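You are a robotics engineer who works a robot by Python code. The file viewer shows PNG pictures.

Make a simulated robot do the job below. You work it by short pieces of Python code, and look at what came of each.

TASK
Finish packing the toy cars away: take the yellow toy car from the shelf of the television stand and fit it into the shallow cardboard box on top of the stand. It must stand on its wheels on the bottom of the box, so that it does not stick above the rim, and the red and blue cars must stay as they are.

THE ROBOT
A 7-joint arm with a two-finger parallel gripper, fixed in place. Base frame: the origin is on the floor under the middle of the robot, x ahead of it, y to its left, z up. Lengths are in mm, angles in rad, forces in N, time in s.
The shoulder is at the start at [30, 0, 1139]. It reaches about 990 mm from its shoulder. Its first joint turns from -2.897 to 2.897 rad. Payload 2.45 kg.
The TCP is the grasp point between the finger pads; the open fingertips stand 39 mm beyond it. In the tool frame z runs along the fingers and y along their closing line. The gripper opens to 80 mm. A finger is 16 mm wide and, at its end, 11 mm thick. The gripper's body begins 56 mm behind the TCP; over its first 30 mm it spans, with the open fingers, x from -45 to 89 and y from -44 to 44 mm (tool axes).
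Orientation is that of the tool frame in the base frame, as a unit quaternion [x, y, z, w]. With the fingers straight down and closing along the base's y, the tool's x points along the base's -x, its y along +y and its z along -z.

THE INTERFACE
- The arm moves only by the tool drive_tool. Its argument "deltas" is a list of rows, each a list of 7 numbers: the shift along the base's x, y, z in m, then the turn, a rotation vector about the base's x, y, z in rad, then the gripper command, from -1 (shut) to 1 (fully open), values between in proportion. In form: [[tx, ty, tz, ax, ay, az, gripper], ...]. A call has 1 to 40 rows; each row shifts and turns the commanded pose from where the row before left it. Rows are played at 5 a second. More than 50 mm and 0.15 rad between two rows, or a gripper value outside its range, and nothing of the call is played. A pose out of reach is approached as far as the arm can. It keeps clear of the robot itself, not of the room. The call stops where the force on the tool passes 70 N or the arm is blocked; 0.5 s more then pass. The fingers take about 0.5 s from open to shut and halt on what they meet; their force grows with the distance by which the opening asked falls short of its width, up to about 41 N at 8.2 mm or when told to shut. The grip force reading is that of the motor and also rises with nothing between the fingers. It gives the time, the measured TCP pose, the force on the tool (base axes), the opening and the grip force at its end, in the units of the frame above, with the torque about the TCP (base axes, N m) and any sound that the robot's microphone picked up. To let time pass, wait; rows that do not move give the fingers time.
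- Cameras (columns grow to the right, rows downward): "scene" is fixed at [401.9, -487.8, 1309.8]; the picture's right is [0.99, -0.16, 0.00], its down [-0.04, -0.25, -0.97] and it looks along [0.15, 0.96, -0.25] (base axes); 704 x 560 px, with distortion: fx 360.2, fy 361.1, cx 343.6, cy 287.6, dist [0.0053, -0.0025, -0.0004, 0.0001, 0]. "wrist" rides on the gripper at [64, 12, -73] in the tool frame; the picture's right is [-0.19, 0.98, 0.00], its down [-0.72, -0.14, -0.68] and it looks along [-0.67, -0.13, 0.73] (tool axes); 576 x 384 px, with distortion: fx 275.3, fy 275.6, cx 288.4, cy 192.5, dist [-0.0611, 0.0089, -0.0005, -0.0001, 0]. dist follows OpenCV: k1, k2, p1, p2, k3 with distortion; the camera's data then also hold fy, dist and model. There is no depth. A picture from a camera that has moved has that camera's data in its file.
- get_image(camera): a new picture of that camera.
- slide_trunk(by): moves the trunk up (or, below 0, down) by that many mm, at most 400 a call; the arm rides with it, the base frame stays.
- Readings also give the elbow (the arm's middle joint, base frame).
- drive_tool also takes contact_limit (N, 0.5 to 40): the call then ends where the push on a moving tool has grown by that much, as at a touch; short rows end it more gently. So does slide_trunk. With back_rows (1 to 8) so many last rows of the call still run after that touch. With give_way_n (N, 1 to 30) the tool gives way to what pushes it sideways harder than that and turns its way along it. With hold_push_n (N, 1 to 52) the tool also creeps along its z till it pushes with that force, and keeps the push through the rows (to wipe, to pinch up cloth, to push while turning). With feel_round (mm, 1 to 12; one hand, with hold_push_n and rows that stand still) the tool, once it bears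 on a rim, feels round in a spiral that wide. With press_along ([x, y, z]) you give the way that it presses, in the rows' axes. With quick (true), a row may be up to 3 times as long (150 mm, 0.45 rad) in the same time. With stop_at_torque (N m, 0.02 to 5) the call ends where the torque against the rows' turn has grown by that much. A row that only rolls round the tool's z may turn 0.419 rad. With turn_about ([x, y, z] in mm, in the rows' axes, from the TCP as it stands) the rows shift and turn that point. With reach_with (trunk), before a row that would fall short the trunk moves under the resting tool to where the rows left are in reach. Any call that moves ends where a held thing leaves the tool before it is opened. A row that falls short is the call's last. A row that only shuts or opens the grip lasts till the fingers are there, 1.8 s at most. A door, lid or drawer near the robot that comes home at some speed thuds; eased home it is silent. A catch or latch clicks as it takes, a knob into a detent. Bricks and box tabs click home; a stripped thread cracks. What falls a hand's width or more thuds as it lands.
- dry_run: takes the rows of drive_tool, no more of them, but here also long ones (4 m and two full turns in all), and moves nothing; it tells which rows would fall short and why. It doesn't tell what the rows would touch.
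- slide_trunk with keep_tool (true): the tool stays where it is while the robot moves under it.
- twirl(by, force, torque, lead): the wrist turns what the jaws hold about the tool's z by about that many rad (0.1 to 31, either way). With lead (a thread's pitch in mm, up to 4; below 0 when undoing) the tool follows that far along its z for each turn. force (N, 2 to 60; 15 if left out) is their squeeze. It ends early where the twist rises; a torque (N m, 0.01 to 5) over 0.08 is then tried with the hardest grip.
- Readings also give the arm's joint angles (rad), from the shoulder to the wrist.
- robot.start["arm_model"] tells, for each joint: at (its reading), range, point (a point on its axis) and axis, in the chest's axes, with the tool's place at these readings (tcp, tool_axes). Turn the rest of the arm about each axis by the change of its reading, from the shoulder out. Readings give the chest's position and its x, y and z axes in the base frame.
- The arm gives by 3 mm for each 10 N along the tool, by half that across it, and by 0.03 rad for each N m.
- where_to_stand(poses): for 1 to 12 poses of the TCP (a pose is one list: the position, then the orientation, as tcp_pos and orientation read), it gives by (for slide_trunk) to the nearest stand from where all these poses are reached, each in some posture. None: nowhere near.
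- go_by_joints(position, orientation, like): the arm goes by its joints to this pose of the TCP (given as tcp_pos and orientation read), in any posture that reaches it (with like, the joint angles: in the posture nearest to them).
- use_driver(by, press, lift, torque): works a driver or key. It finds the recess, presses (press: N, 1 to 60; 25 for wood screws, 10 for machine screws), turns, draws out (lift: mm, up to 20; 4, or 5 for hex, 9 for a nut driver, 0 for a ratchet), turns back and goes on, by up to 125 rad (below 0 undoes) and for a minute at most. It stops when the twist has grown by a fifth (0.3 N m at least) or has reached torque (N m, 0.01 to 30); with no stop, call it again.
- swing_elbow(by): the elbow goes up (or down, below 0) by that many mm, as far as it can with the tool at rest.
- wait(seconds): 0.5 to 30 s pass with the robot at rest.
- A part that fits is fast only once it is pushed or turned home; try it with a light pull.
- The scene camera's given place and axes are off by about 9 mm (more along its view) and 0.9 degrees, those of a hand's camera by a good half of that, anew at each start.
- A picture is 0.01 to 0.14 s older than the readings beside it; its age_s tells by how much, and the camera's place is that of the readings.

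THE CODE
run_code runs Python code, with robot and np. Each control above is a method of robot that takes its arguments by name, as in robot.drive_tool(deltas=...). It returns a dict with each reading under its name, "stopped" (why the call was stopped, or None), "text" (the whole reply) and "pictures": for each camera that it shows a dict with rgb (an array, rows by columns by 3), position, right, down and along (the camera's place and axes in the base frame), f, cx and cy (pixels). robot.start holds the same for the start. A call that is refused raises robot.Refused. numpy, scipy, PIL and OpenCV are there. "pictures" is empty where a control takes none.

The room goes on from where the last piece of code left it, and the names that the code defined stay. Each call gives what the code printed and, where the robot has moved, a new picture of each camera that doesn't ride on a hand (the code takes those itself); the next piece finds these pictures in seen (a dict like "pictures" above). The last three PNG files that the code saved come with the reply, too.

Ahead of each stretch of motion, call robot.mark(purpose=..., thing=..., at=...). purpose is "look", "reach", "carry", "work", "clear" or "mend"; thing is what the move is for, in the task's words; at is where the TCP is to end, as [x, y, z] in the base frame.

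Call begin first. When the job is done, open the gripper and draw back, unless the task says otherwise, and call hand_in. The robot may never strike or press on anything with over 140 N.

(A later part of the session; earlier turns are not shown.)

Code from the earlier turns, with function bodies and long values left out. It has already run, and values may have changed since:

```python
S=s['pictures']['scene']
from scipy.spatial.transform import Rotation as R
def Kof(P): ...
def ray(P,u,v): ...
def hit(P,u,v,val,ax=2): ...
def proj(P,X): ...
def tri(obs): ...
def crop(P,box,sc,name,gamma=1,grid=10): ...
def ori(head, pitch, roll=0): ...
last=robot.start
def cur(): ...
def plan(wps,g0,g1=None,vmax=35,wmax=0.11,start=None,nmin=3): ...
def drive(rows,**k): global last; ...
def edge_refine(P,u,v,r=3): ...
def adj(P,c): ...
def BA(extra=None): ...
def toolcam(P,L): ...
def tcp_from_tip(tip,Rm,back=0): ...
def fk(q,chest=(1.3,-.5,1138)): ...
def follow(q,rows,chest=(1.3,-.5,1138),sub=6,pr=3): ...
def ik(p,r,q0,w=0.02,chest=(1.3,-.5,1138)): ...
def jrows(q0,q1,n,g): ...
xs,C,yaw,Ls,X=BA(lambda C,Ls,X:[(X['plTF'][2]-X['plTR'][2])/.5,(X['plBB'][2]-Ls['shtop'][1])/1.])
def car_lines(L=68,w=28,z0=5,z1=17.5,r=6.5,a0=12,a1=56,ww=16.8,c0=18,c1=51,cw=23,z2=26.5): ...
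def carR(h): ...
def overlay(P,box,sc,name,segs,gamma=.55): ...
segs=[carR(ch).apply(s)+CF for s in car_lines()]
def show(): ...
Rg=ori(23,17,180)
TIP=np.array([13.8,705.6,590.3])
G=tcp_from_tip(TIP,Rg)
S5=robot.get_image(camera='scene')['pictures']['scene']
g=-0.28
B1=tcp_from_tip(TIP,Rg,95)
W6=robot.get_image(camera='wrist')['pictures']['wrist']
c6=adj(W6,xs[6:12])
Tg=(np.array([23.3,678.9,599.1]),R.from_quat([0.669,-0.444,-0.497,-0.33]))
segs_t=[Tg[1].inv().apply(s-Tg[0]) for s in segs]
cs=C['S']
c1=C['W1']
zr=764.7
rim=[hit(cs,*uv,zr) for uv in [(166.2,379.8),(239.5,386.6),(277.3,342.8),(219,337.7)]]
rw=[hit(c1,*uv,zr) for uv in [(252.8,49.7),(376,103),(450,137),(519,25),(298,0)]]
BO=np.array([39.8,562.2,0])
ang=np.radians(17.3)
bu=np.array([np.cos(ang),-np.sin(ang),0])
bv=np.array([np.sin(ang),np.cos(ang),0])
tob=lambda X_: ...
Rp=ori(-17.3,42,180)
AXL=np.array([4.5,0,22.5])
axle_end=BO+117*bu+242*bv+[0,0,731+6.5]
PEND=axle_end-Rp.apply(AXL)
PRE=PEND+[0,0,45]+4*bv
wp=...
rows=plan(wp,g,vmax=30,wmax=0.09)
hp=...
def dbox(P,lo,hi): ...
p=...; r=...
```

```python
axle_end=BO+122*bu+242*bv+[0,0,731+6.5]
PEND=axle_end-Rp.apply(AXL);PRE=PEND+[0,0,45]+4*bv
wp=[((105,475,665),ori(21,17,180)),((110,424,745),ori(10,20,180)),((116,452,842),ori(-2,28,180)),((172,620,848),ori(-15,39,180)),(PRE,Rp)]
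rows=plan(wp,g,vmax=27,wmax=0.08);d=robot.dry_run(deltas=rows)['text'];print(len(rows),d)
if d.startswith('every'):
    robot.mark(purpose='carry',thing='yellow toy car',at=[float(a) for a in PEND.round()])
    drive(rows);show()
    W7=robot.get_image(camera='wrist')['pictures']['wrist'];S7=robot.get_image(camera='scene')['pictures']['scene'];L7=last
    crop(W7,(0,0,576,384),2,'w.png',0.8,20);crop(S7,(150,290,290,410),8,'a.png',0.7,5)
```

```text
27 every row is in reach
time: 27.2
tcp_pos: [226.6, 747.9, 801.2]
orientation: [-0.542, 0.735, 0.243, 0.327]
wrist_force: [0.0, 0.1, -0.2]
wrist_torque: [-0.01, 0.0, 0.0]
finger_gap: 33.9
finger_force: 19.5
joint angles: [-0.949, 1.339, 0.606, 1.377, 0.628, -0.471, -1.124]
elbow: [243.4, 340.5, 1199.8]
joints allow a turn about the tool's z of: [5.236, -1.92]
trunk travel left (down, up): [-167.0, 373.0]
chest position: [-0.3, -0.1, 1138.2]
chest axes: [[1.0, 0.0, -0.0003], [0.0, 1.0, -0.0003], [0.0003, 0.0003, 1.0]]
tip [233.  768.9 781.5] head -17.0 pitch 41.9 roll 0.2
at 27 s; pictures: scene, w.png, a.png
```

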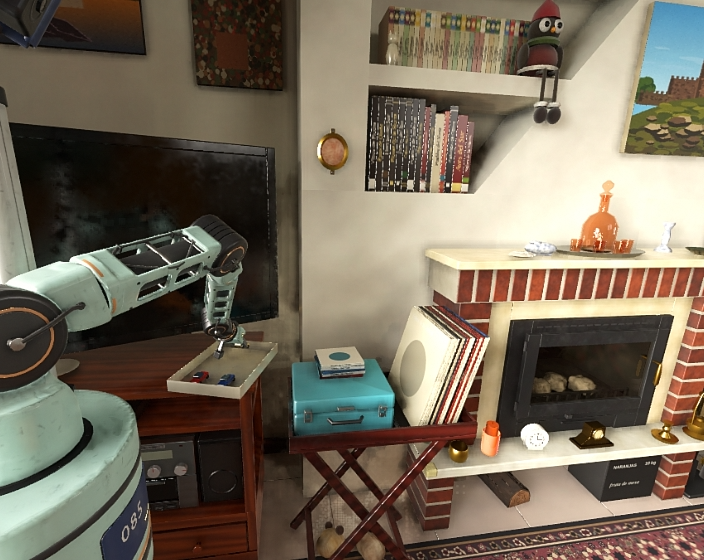

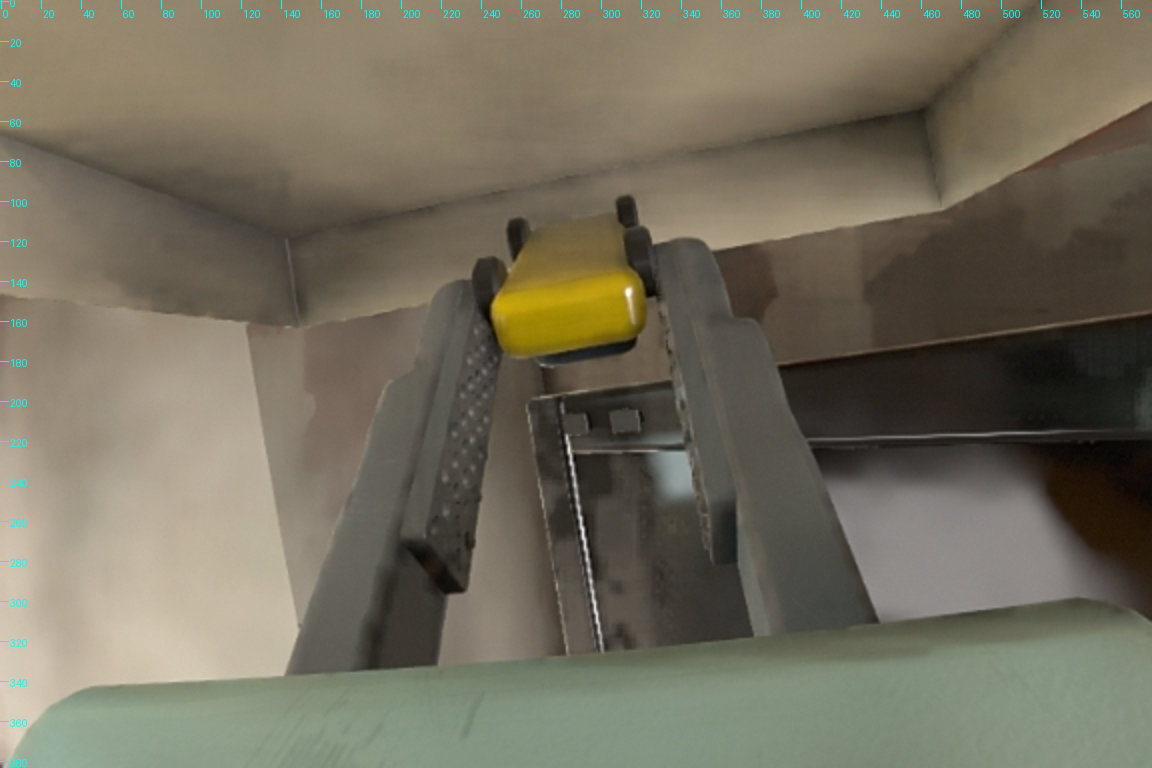

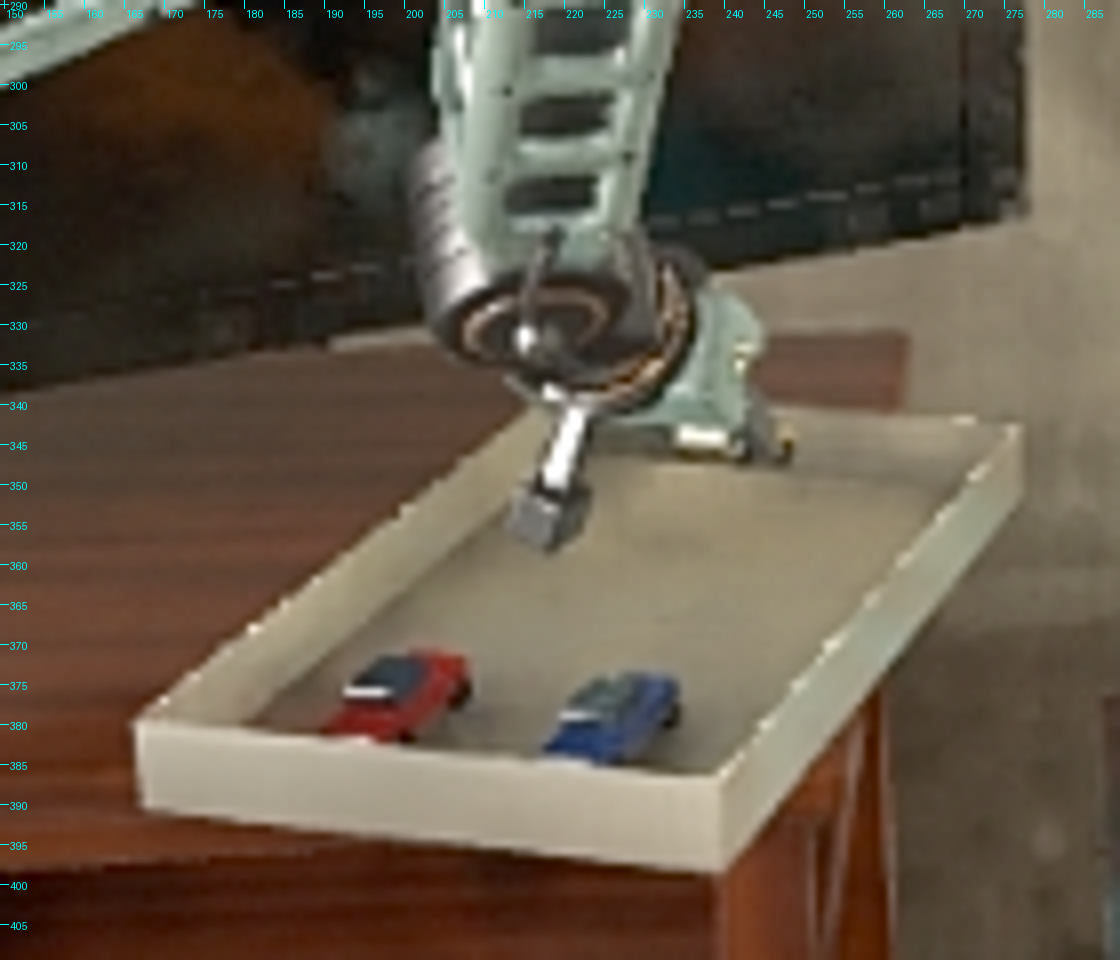

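```python
c7=adj(W7,xs[6:12]);print(c7['position'])
for top,bot in [((149,162.5),(143,118)),((470.5,104),(461.5,54))]:
    a=hit(c7,*top,764.7);d=ray(c7,*bot);o=c7['position'];s=np.linalg.norm((a-o)[:2])/np.linalg.norm(d[:2]);print(tob(a),tob(o+d*s),tob(hit(c7,*bot,731)))
ct=toolcam(c7,L7)
crop(W7,(200,85,370,200),7,'a.png',0.6,5)
def carpose(x):
    M=R.from_matrix(np.array([[0,0,-1],[0,1,0],[1,0,0.]]))  # car fwd->tool z, car up-> -tool x
    return R.from_euler('y',-x[3],degrees=True)*M,np.array(x[:3])
for x in [(3.5,0,23,17)]:
    Rc,t=carpose(x);sg=[Rc.apply(s-[12,0,6.5])+t for s in car_lines(z0=6,z1=18,z2=27)]
    overlay(ct,(200,85,370,200),7,'b.png',sg[-4:],0.6)
```

```text
[186.432 663.197 802.2  ]
[237.429 333.29  764.7  ] [237.059 333.534 730.042] [235.372 330.965 731.   ]
[  3.955 334.001 764.7  ] [  4.044 334.049 730.372] [  4.969 332.354 731.   ]
at 27 s; pictures: a.png, b.png
```

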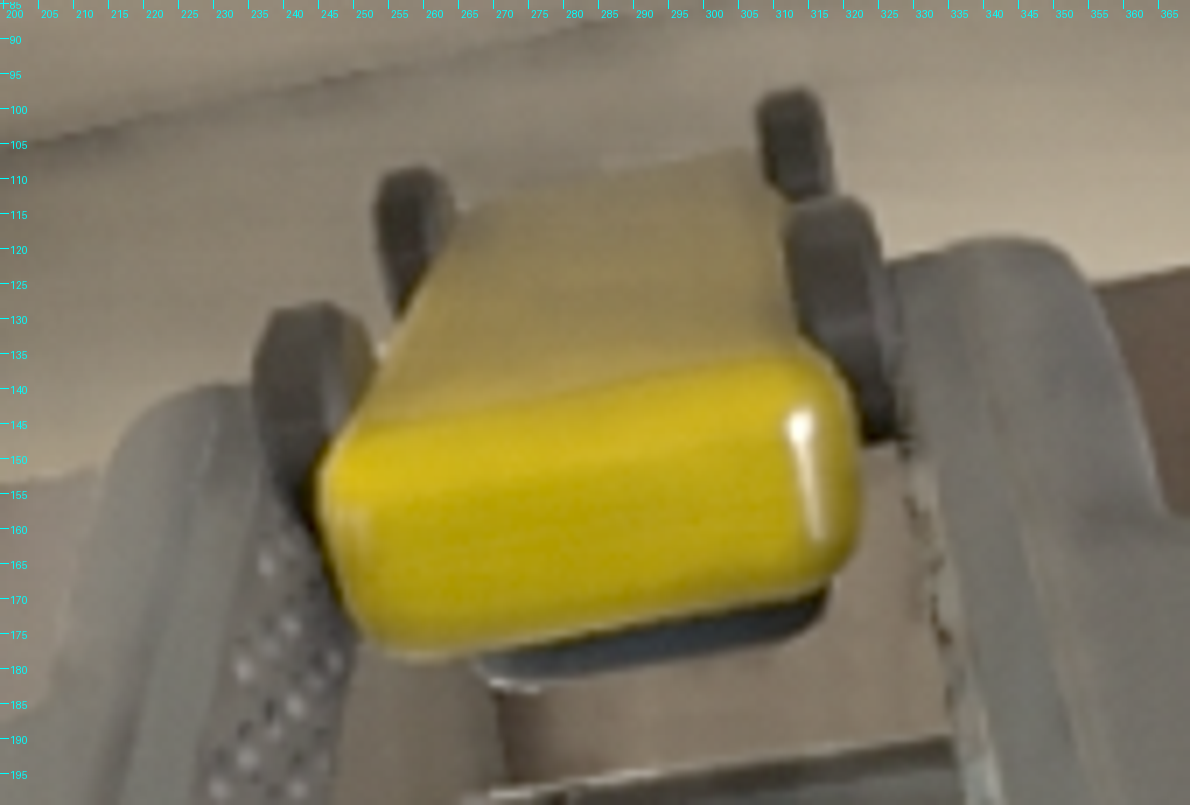

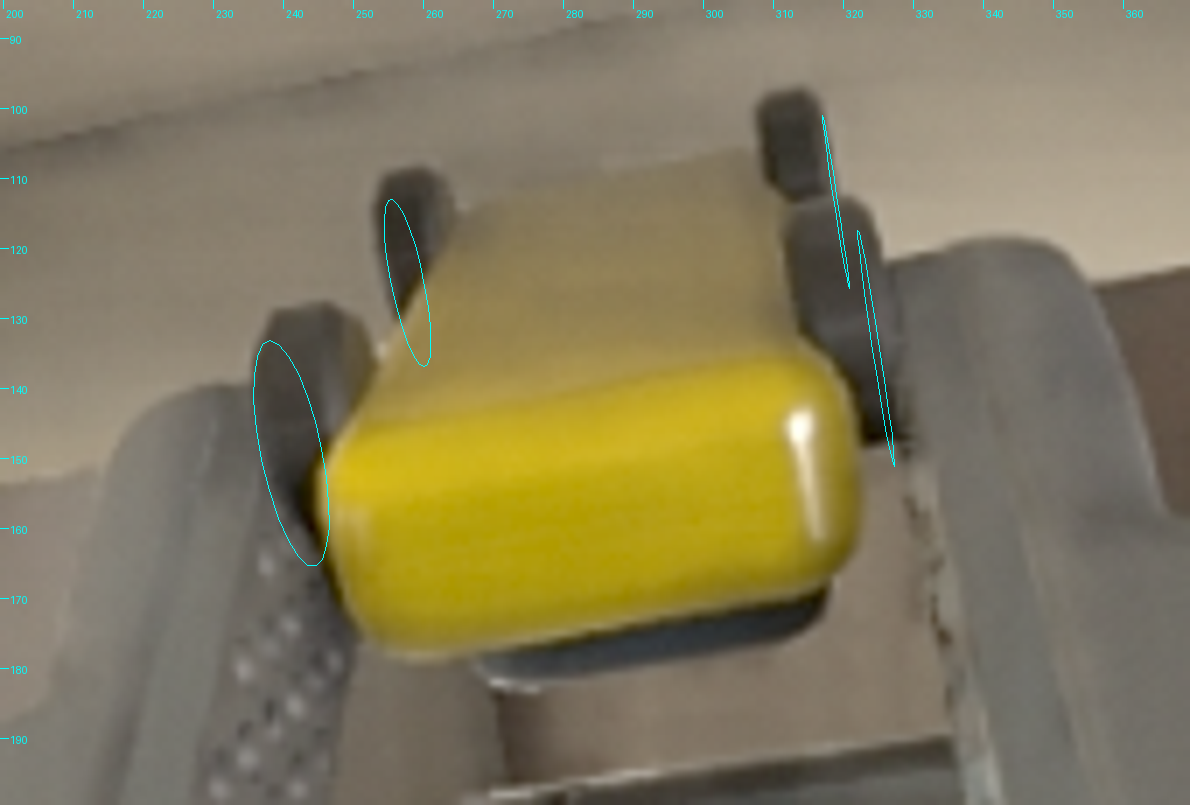

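```python
p,r=cur()
rows=[[0,0,-d/1000,0,0,0,g] for d in (4,5,5,5,4,2.8)]
a=np.radians(np.linspace(25,0.5,8))
for i in range(7):
    d=-44*(np.cos(a[i+1])-np.cos(a[i]))*bv+[0,0,44*(np.sin(a[i+1])-np.sin(a[i]))]
    rows.append([*map(float,d/1000),0,0,0,g])
print(p+np.sum(rows,0)[:3]*1000)
drive(rows,contact_limit=8);show()
W8=robot.get_image(camera='wrist')['pictures']['wrist'];S8=robot.get_image(camera='scene')['pictures']['scene'];L8=last
crop(W8,(0,0,576,384),2,'w.png',0.8,20);crop(S8,(150,290,290,410),8,'a.png',0.7,5)
Rc,t=carpose((5.3,0,24,42));sg=[Rc.apply(s-[12,0,6.5])+t for s in car_lines(z0=6,z1=18,z2=27)]
overlay(ct,(200,95,370,230),7,'b.png',sg[-4:],0.6)
```

```text
[225.375 743.966 757.189]
time: 30.2
tcp_pos: [225.0, 744.2, 759.1]
orientation: [-0.542, 0.735, 0.242, 0.327]
wrist_force: [-0.8, -1.3, 2.6]
wrist_torque: [0.06, -0.07, -0.02]
finger_gap: 33.9
finger_force: 19.5
joint angles: [-0.955, 1.426, 0.607, 1.326, 0.553, -0.489, -1.087]
elbow: [244.5, 344.7, 1164.9]
joints allow a turn about the tool's z of: [5.061, -1.92]
trunk travel left (down, up): [-167.0, 373.0]
chest position: [-0.6, -0.5, 1138.2]
chest axes: [[1.0, 0.0, -0.0001], [0.0, 1.0, 0.0001], [0.0001, -0.0001, 1.0]]
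tip [231.4 765.2 739.4] head -17.1 pitch 42.0 roll 0.1
at 30 s; pictures: scene, w.png, a.png, b.png
```

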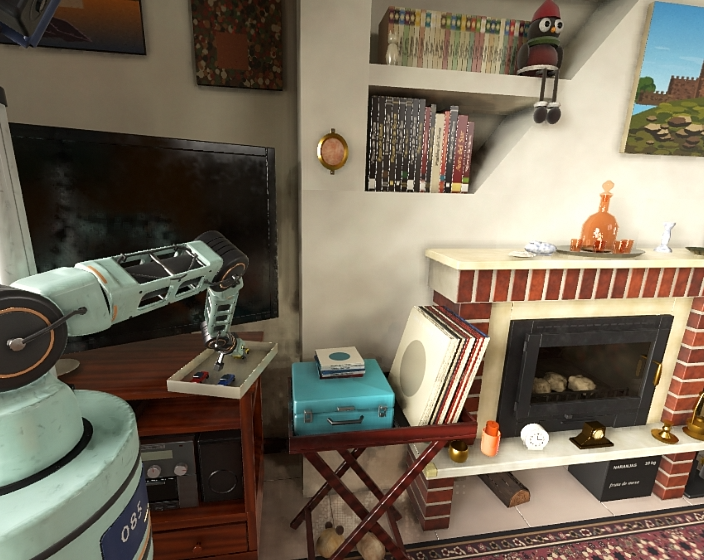

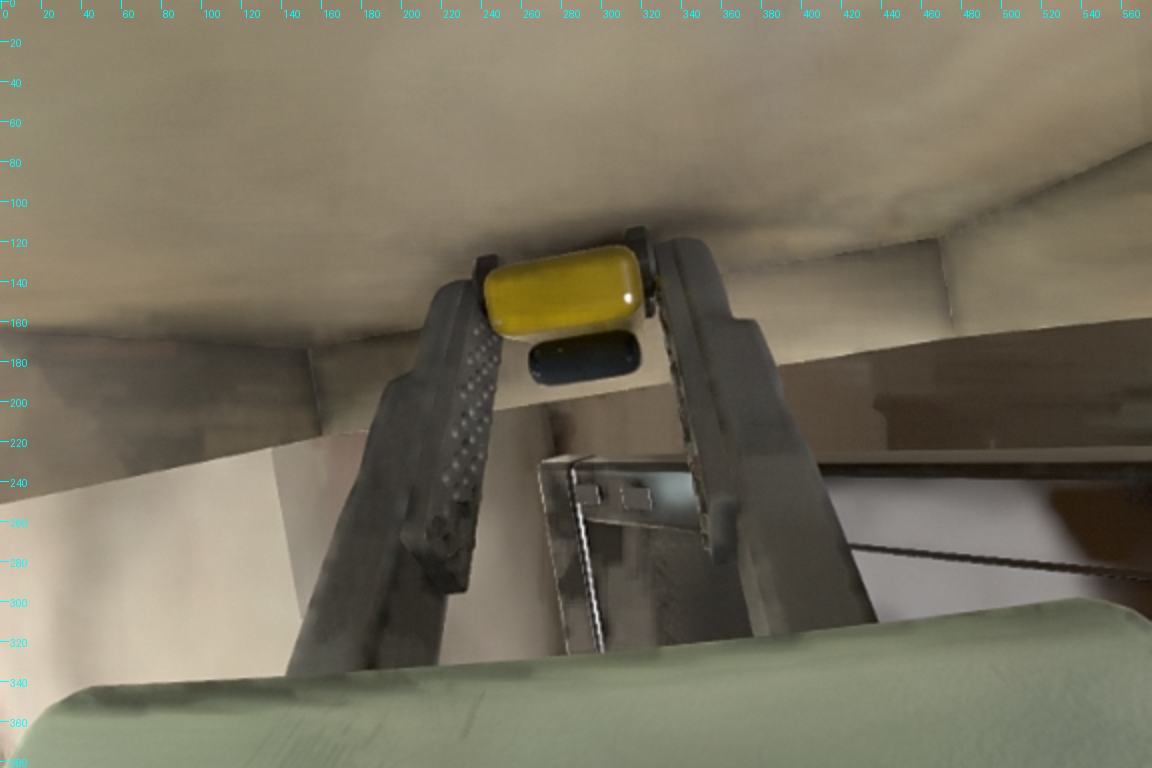

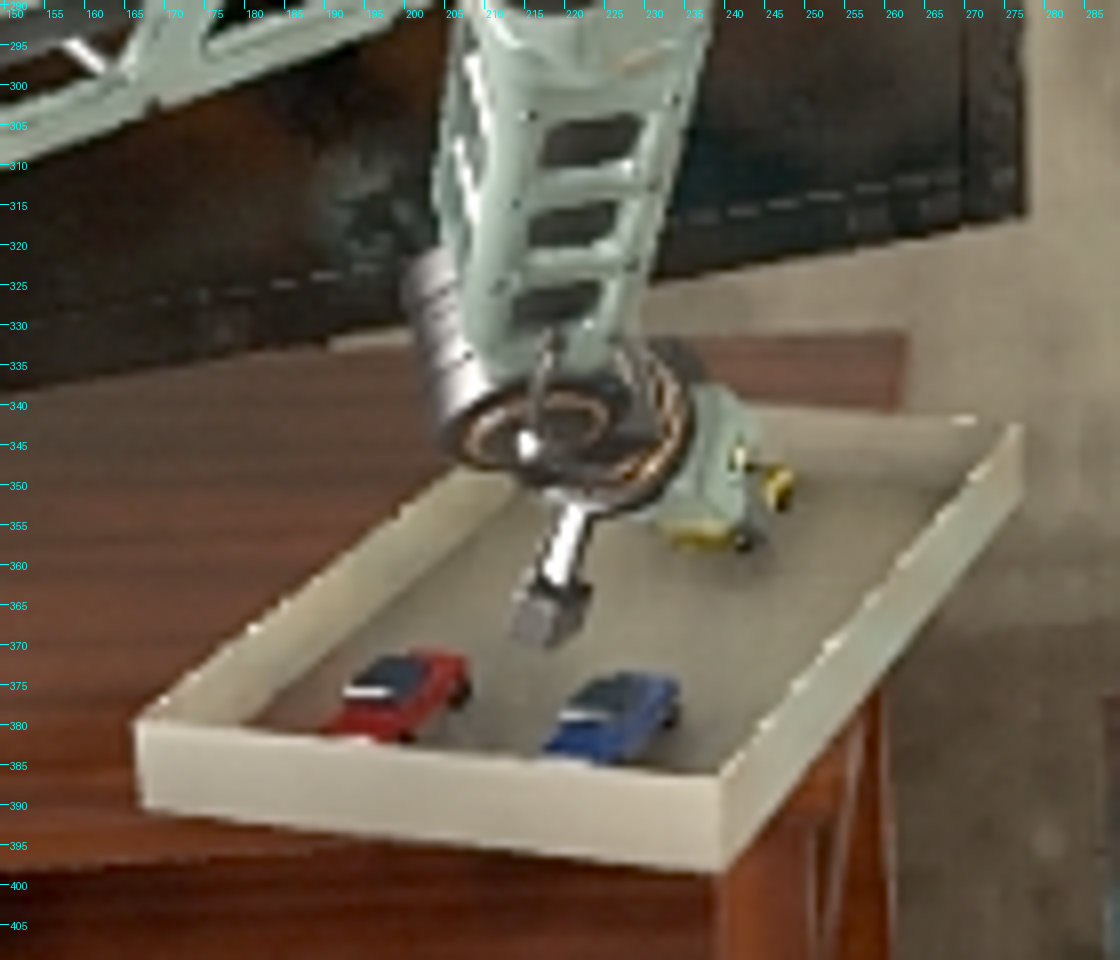

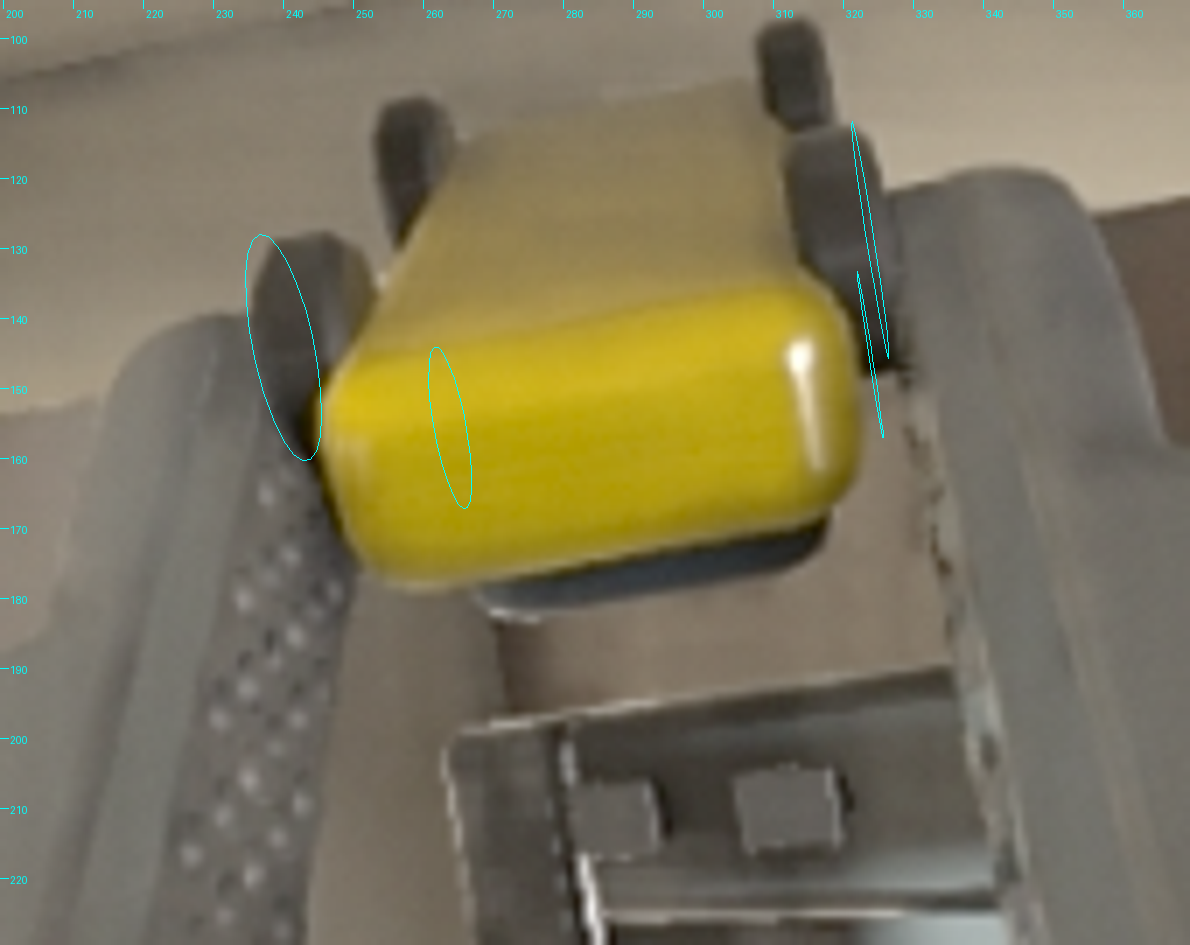

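```python
p,r=cur()
END=p-110*bv+[0,0,130]
robot.mark(purpose='clear',thing='yellow toy car',at=[float(a) for a in END.round()])
up=plan([(p-8*bv+[0,0,45],r),(END,r)],0.2,1.0,vmax=22)
up[0][6]=0.2;up[1][6]=0.25
rows=[[0,0,0,0,0,0,a] for a in (-0.1,0.2,0.2)]+up
drive(rows);show()
W9=robot.get_image(camera='wrist')['pictures']['wrist'];S9=robot.get_image(camera='scene')['pictures']['scene'];L9=last
c9=adj(W9,xs[6:12])
ax=p+r.apply([5.3,0,24]);ax[2]=730.3
sg=[carR(-17.1).apply(s-[12,0,0])+ax for s in car_lines(z0=6,z1=18,z2=27)]
overlay(c9,(130,0,430,130),4,'w.png',sg[-4:],0.8)
a=crop(S9,(150,310,290,410),8,'a.png',0.7,5);b=crop(S,(150,310,290,410),8,'b.png',0.7,5)
```

```text
time: 34.4
tcp_pos: [192.8, 638.5, 888.6]
orientation: [-0.543, 0.735, 0.242, 0.327]
wrist_force: [-0.1, 0.8, -0.7]
wrist_torque: [-0.01, 0.0, 0.01]
finger_gap: 80.1
finger_force: 0.0
joint angles: [-0.794, 1.058, 0.702, 1.895, 0.553, -0.663, -0.967]
elbow: [270.4, 280.0, 1312.1]
joints allow a turn about the tool's z of: [5.061, -2.094]
trunk travel left (down, up): [-166.0, 374.0]
chest position: [0.2, 0.7, 1137.1]
chest axes: [[1.0, 0.0, -0.0003], [0.0, 1.0, -0.0002], [0.0003, 0.0002, 1.0]]
tip [199.2 659.5 868.9] head -17.0 pitch 42.0 roll 0.0
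at 34 s; pictures: scene, w.png, a.png, b.png
```

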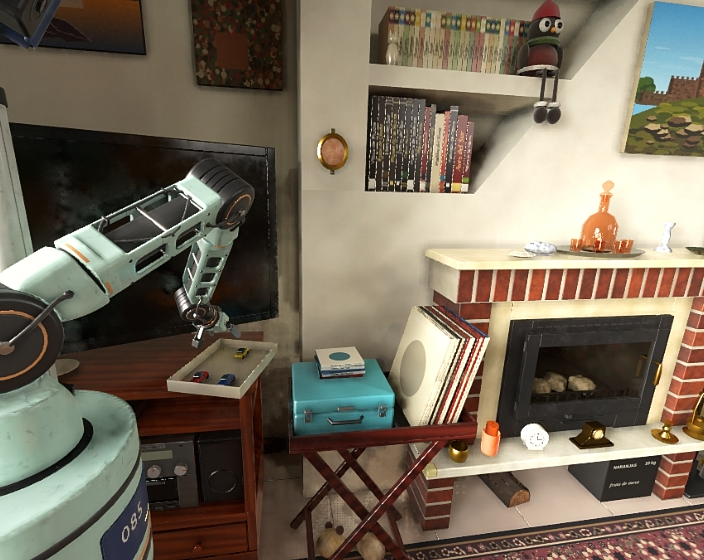

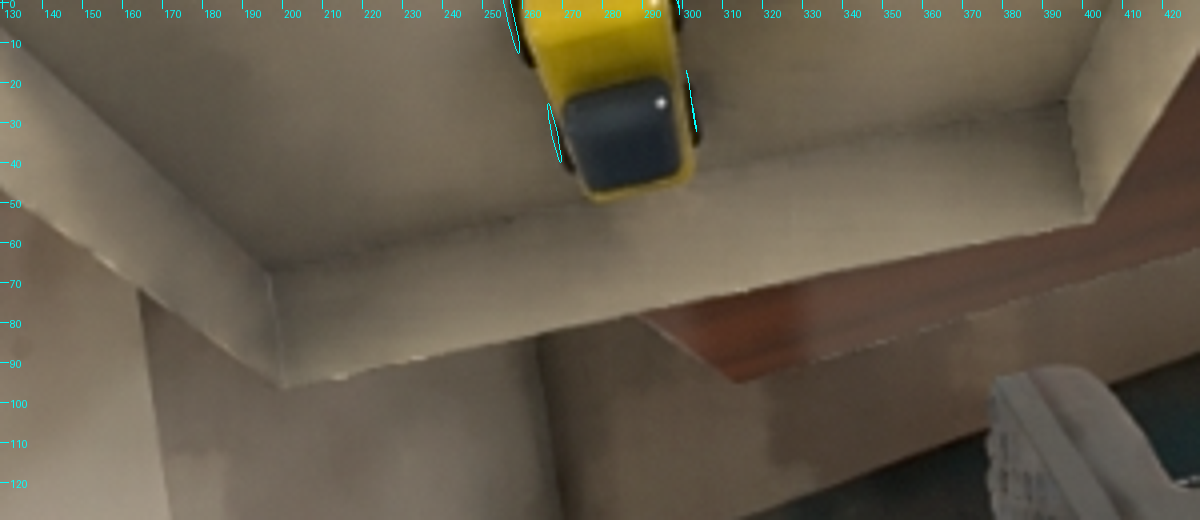

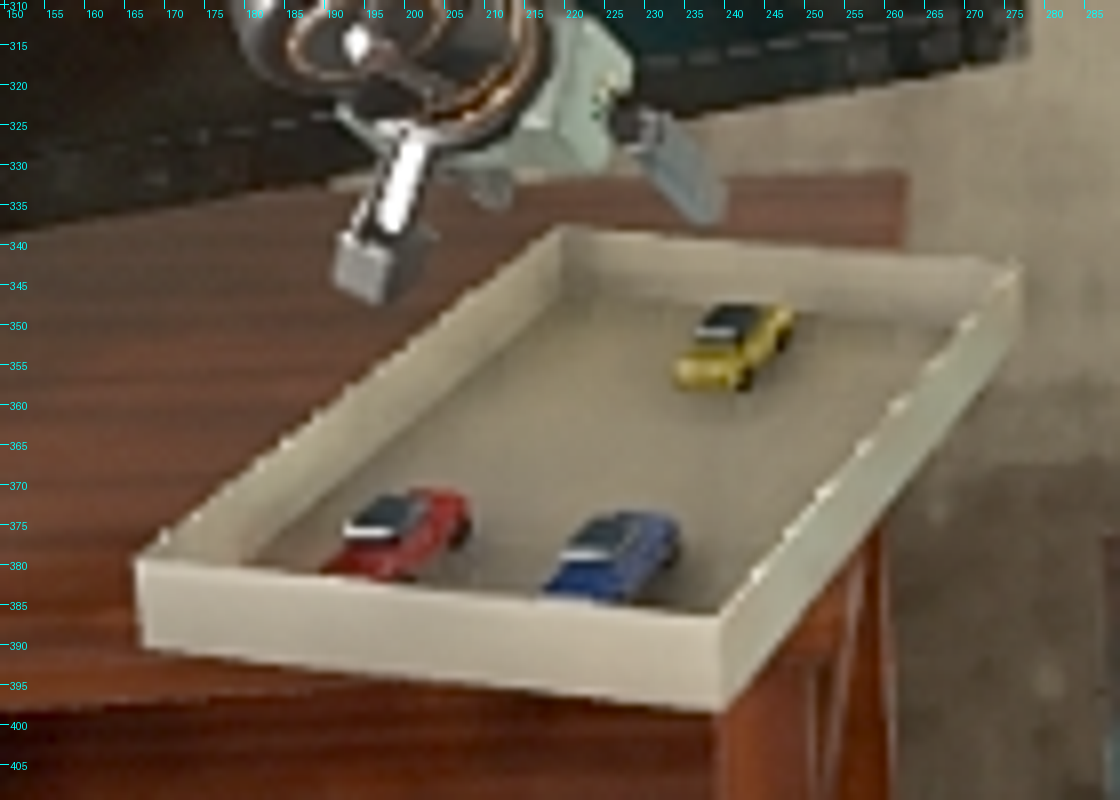

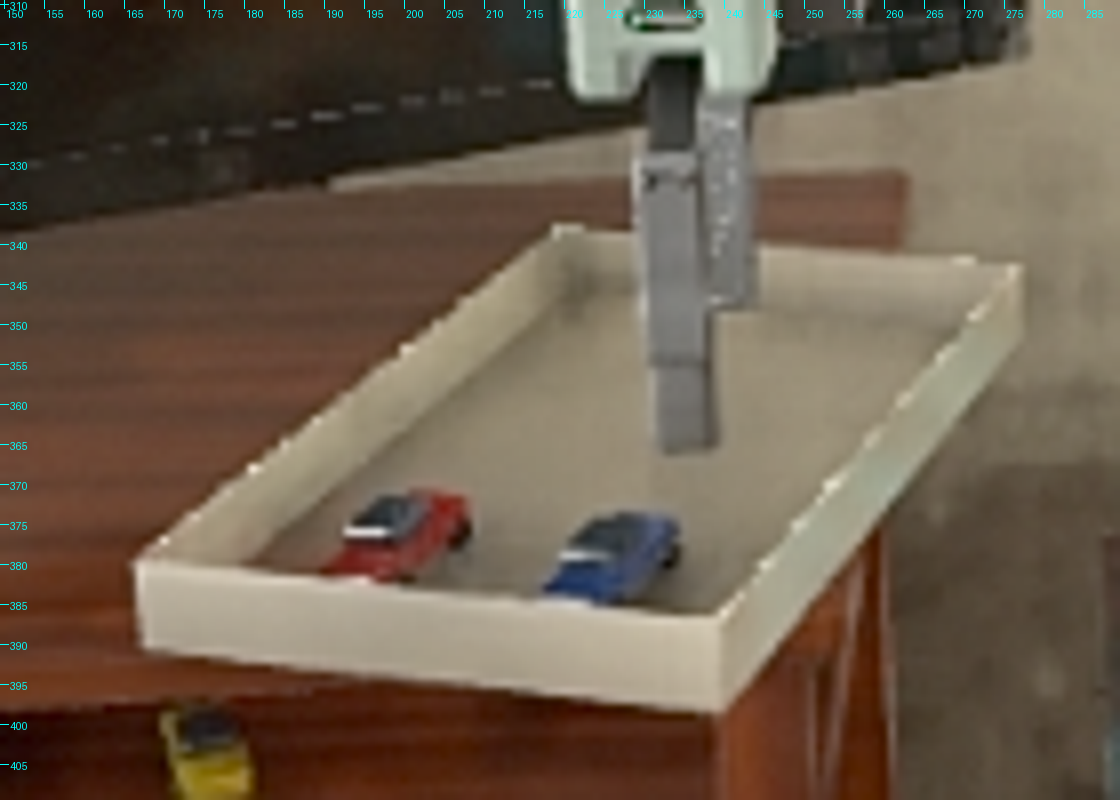

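Request:
hand_in()

```text
Handed in.
```

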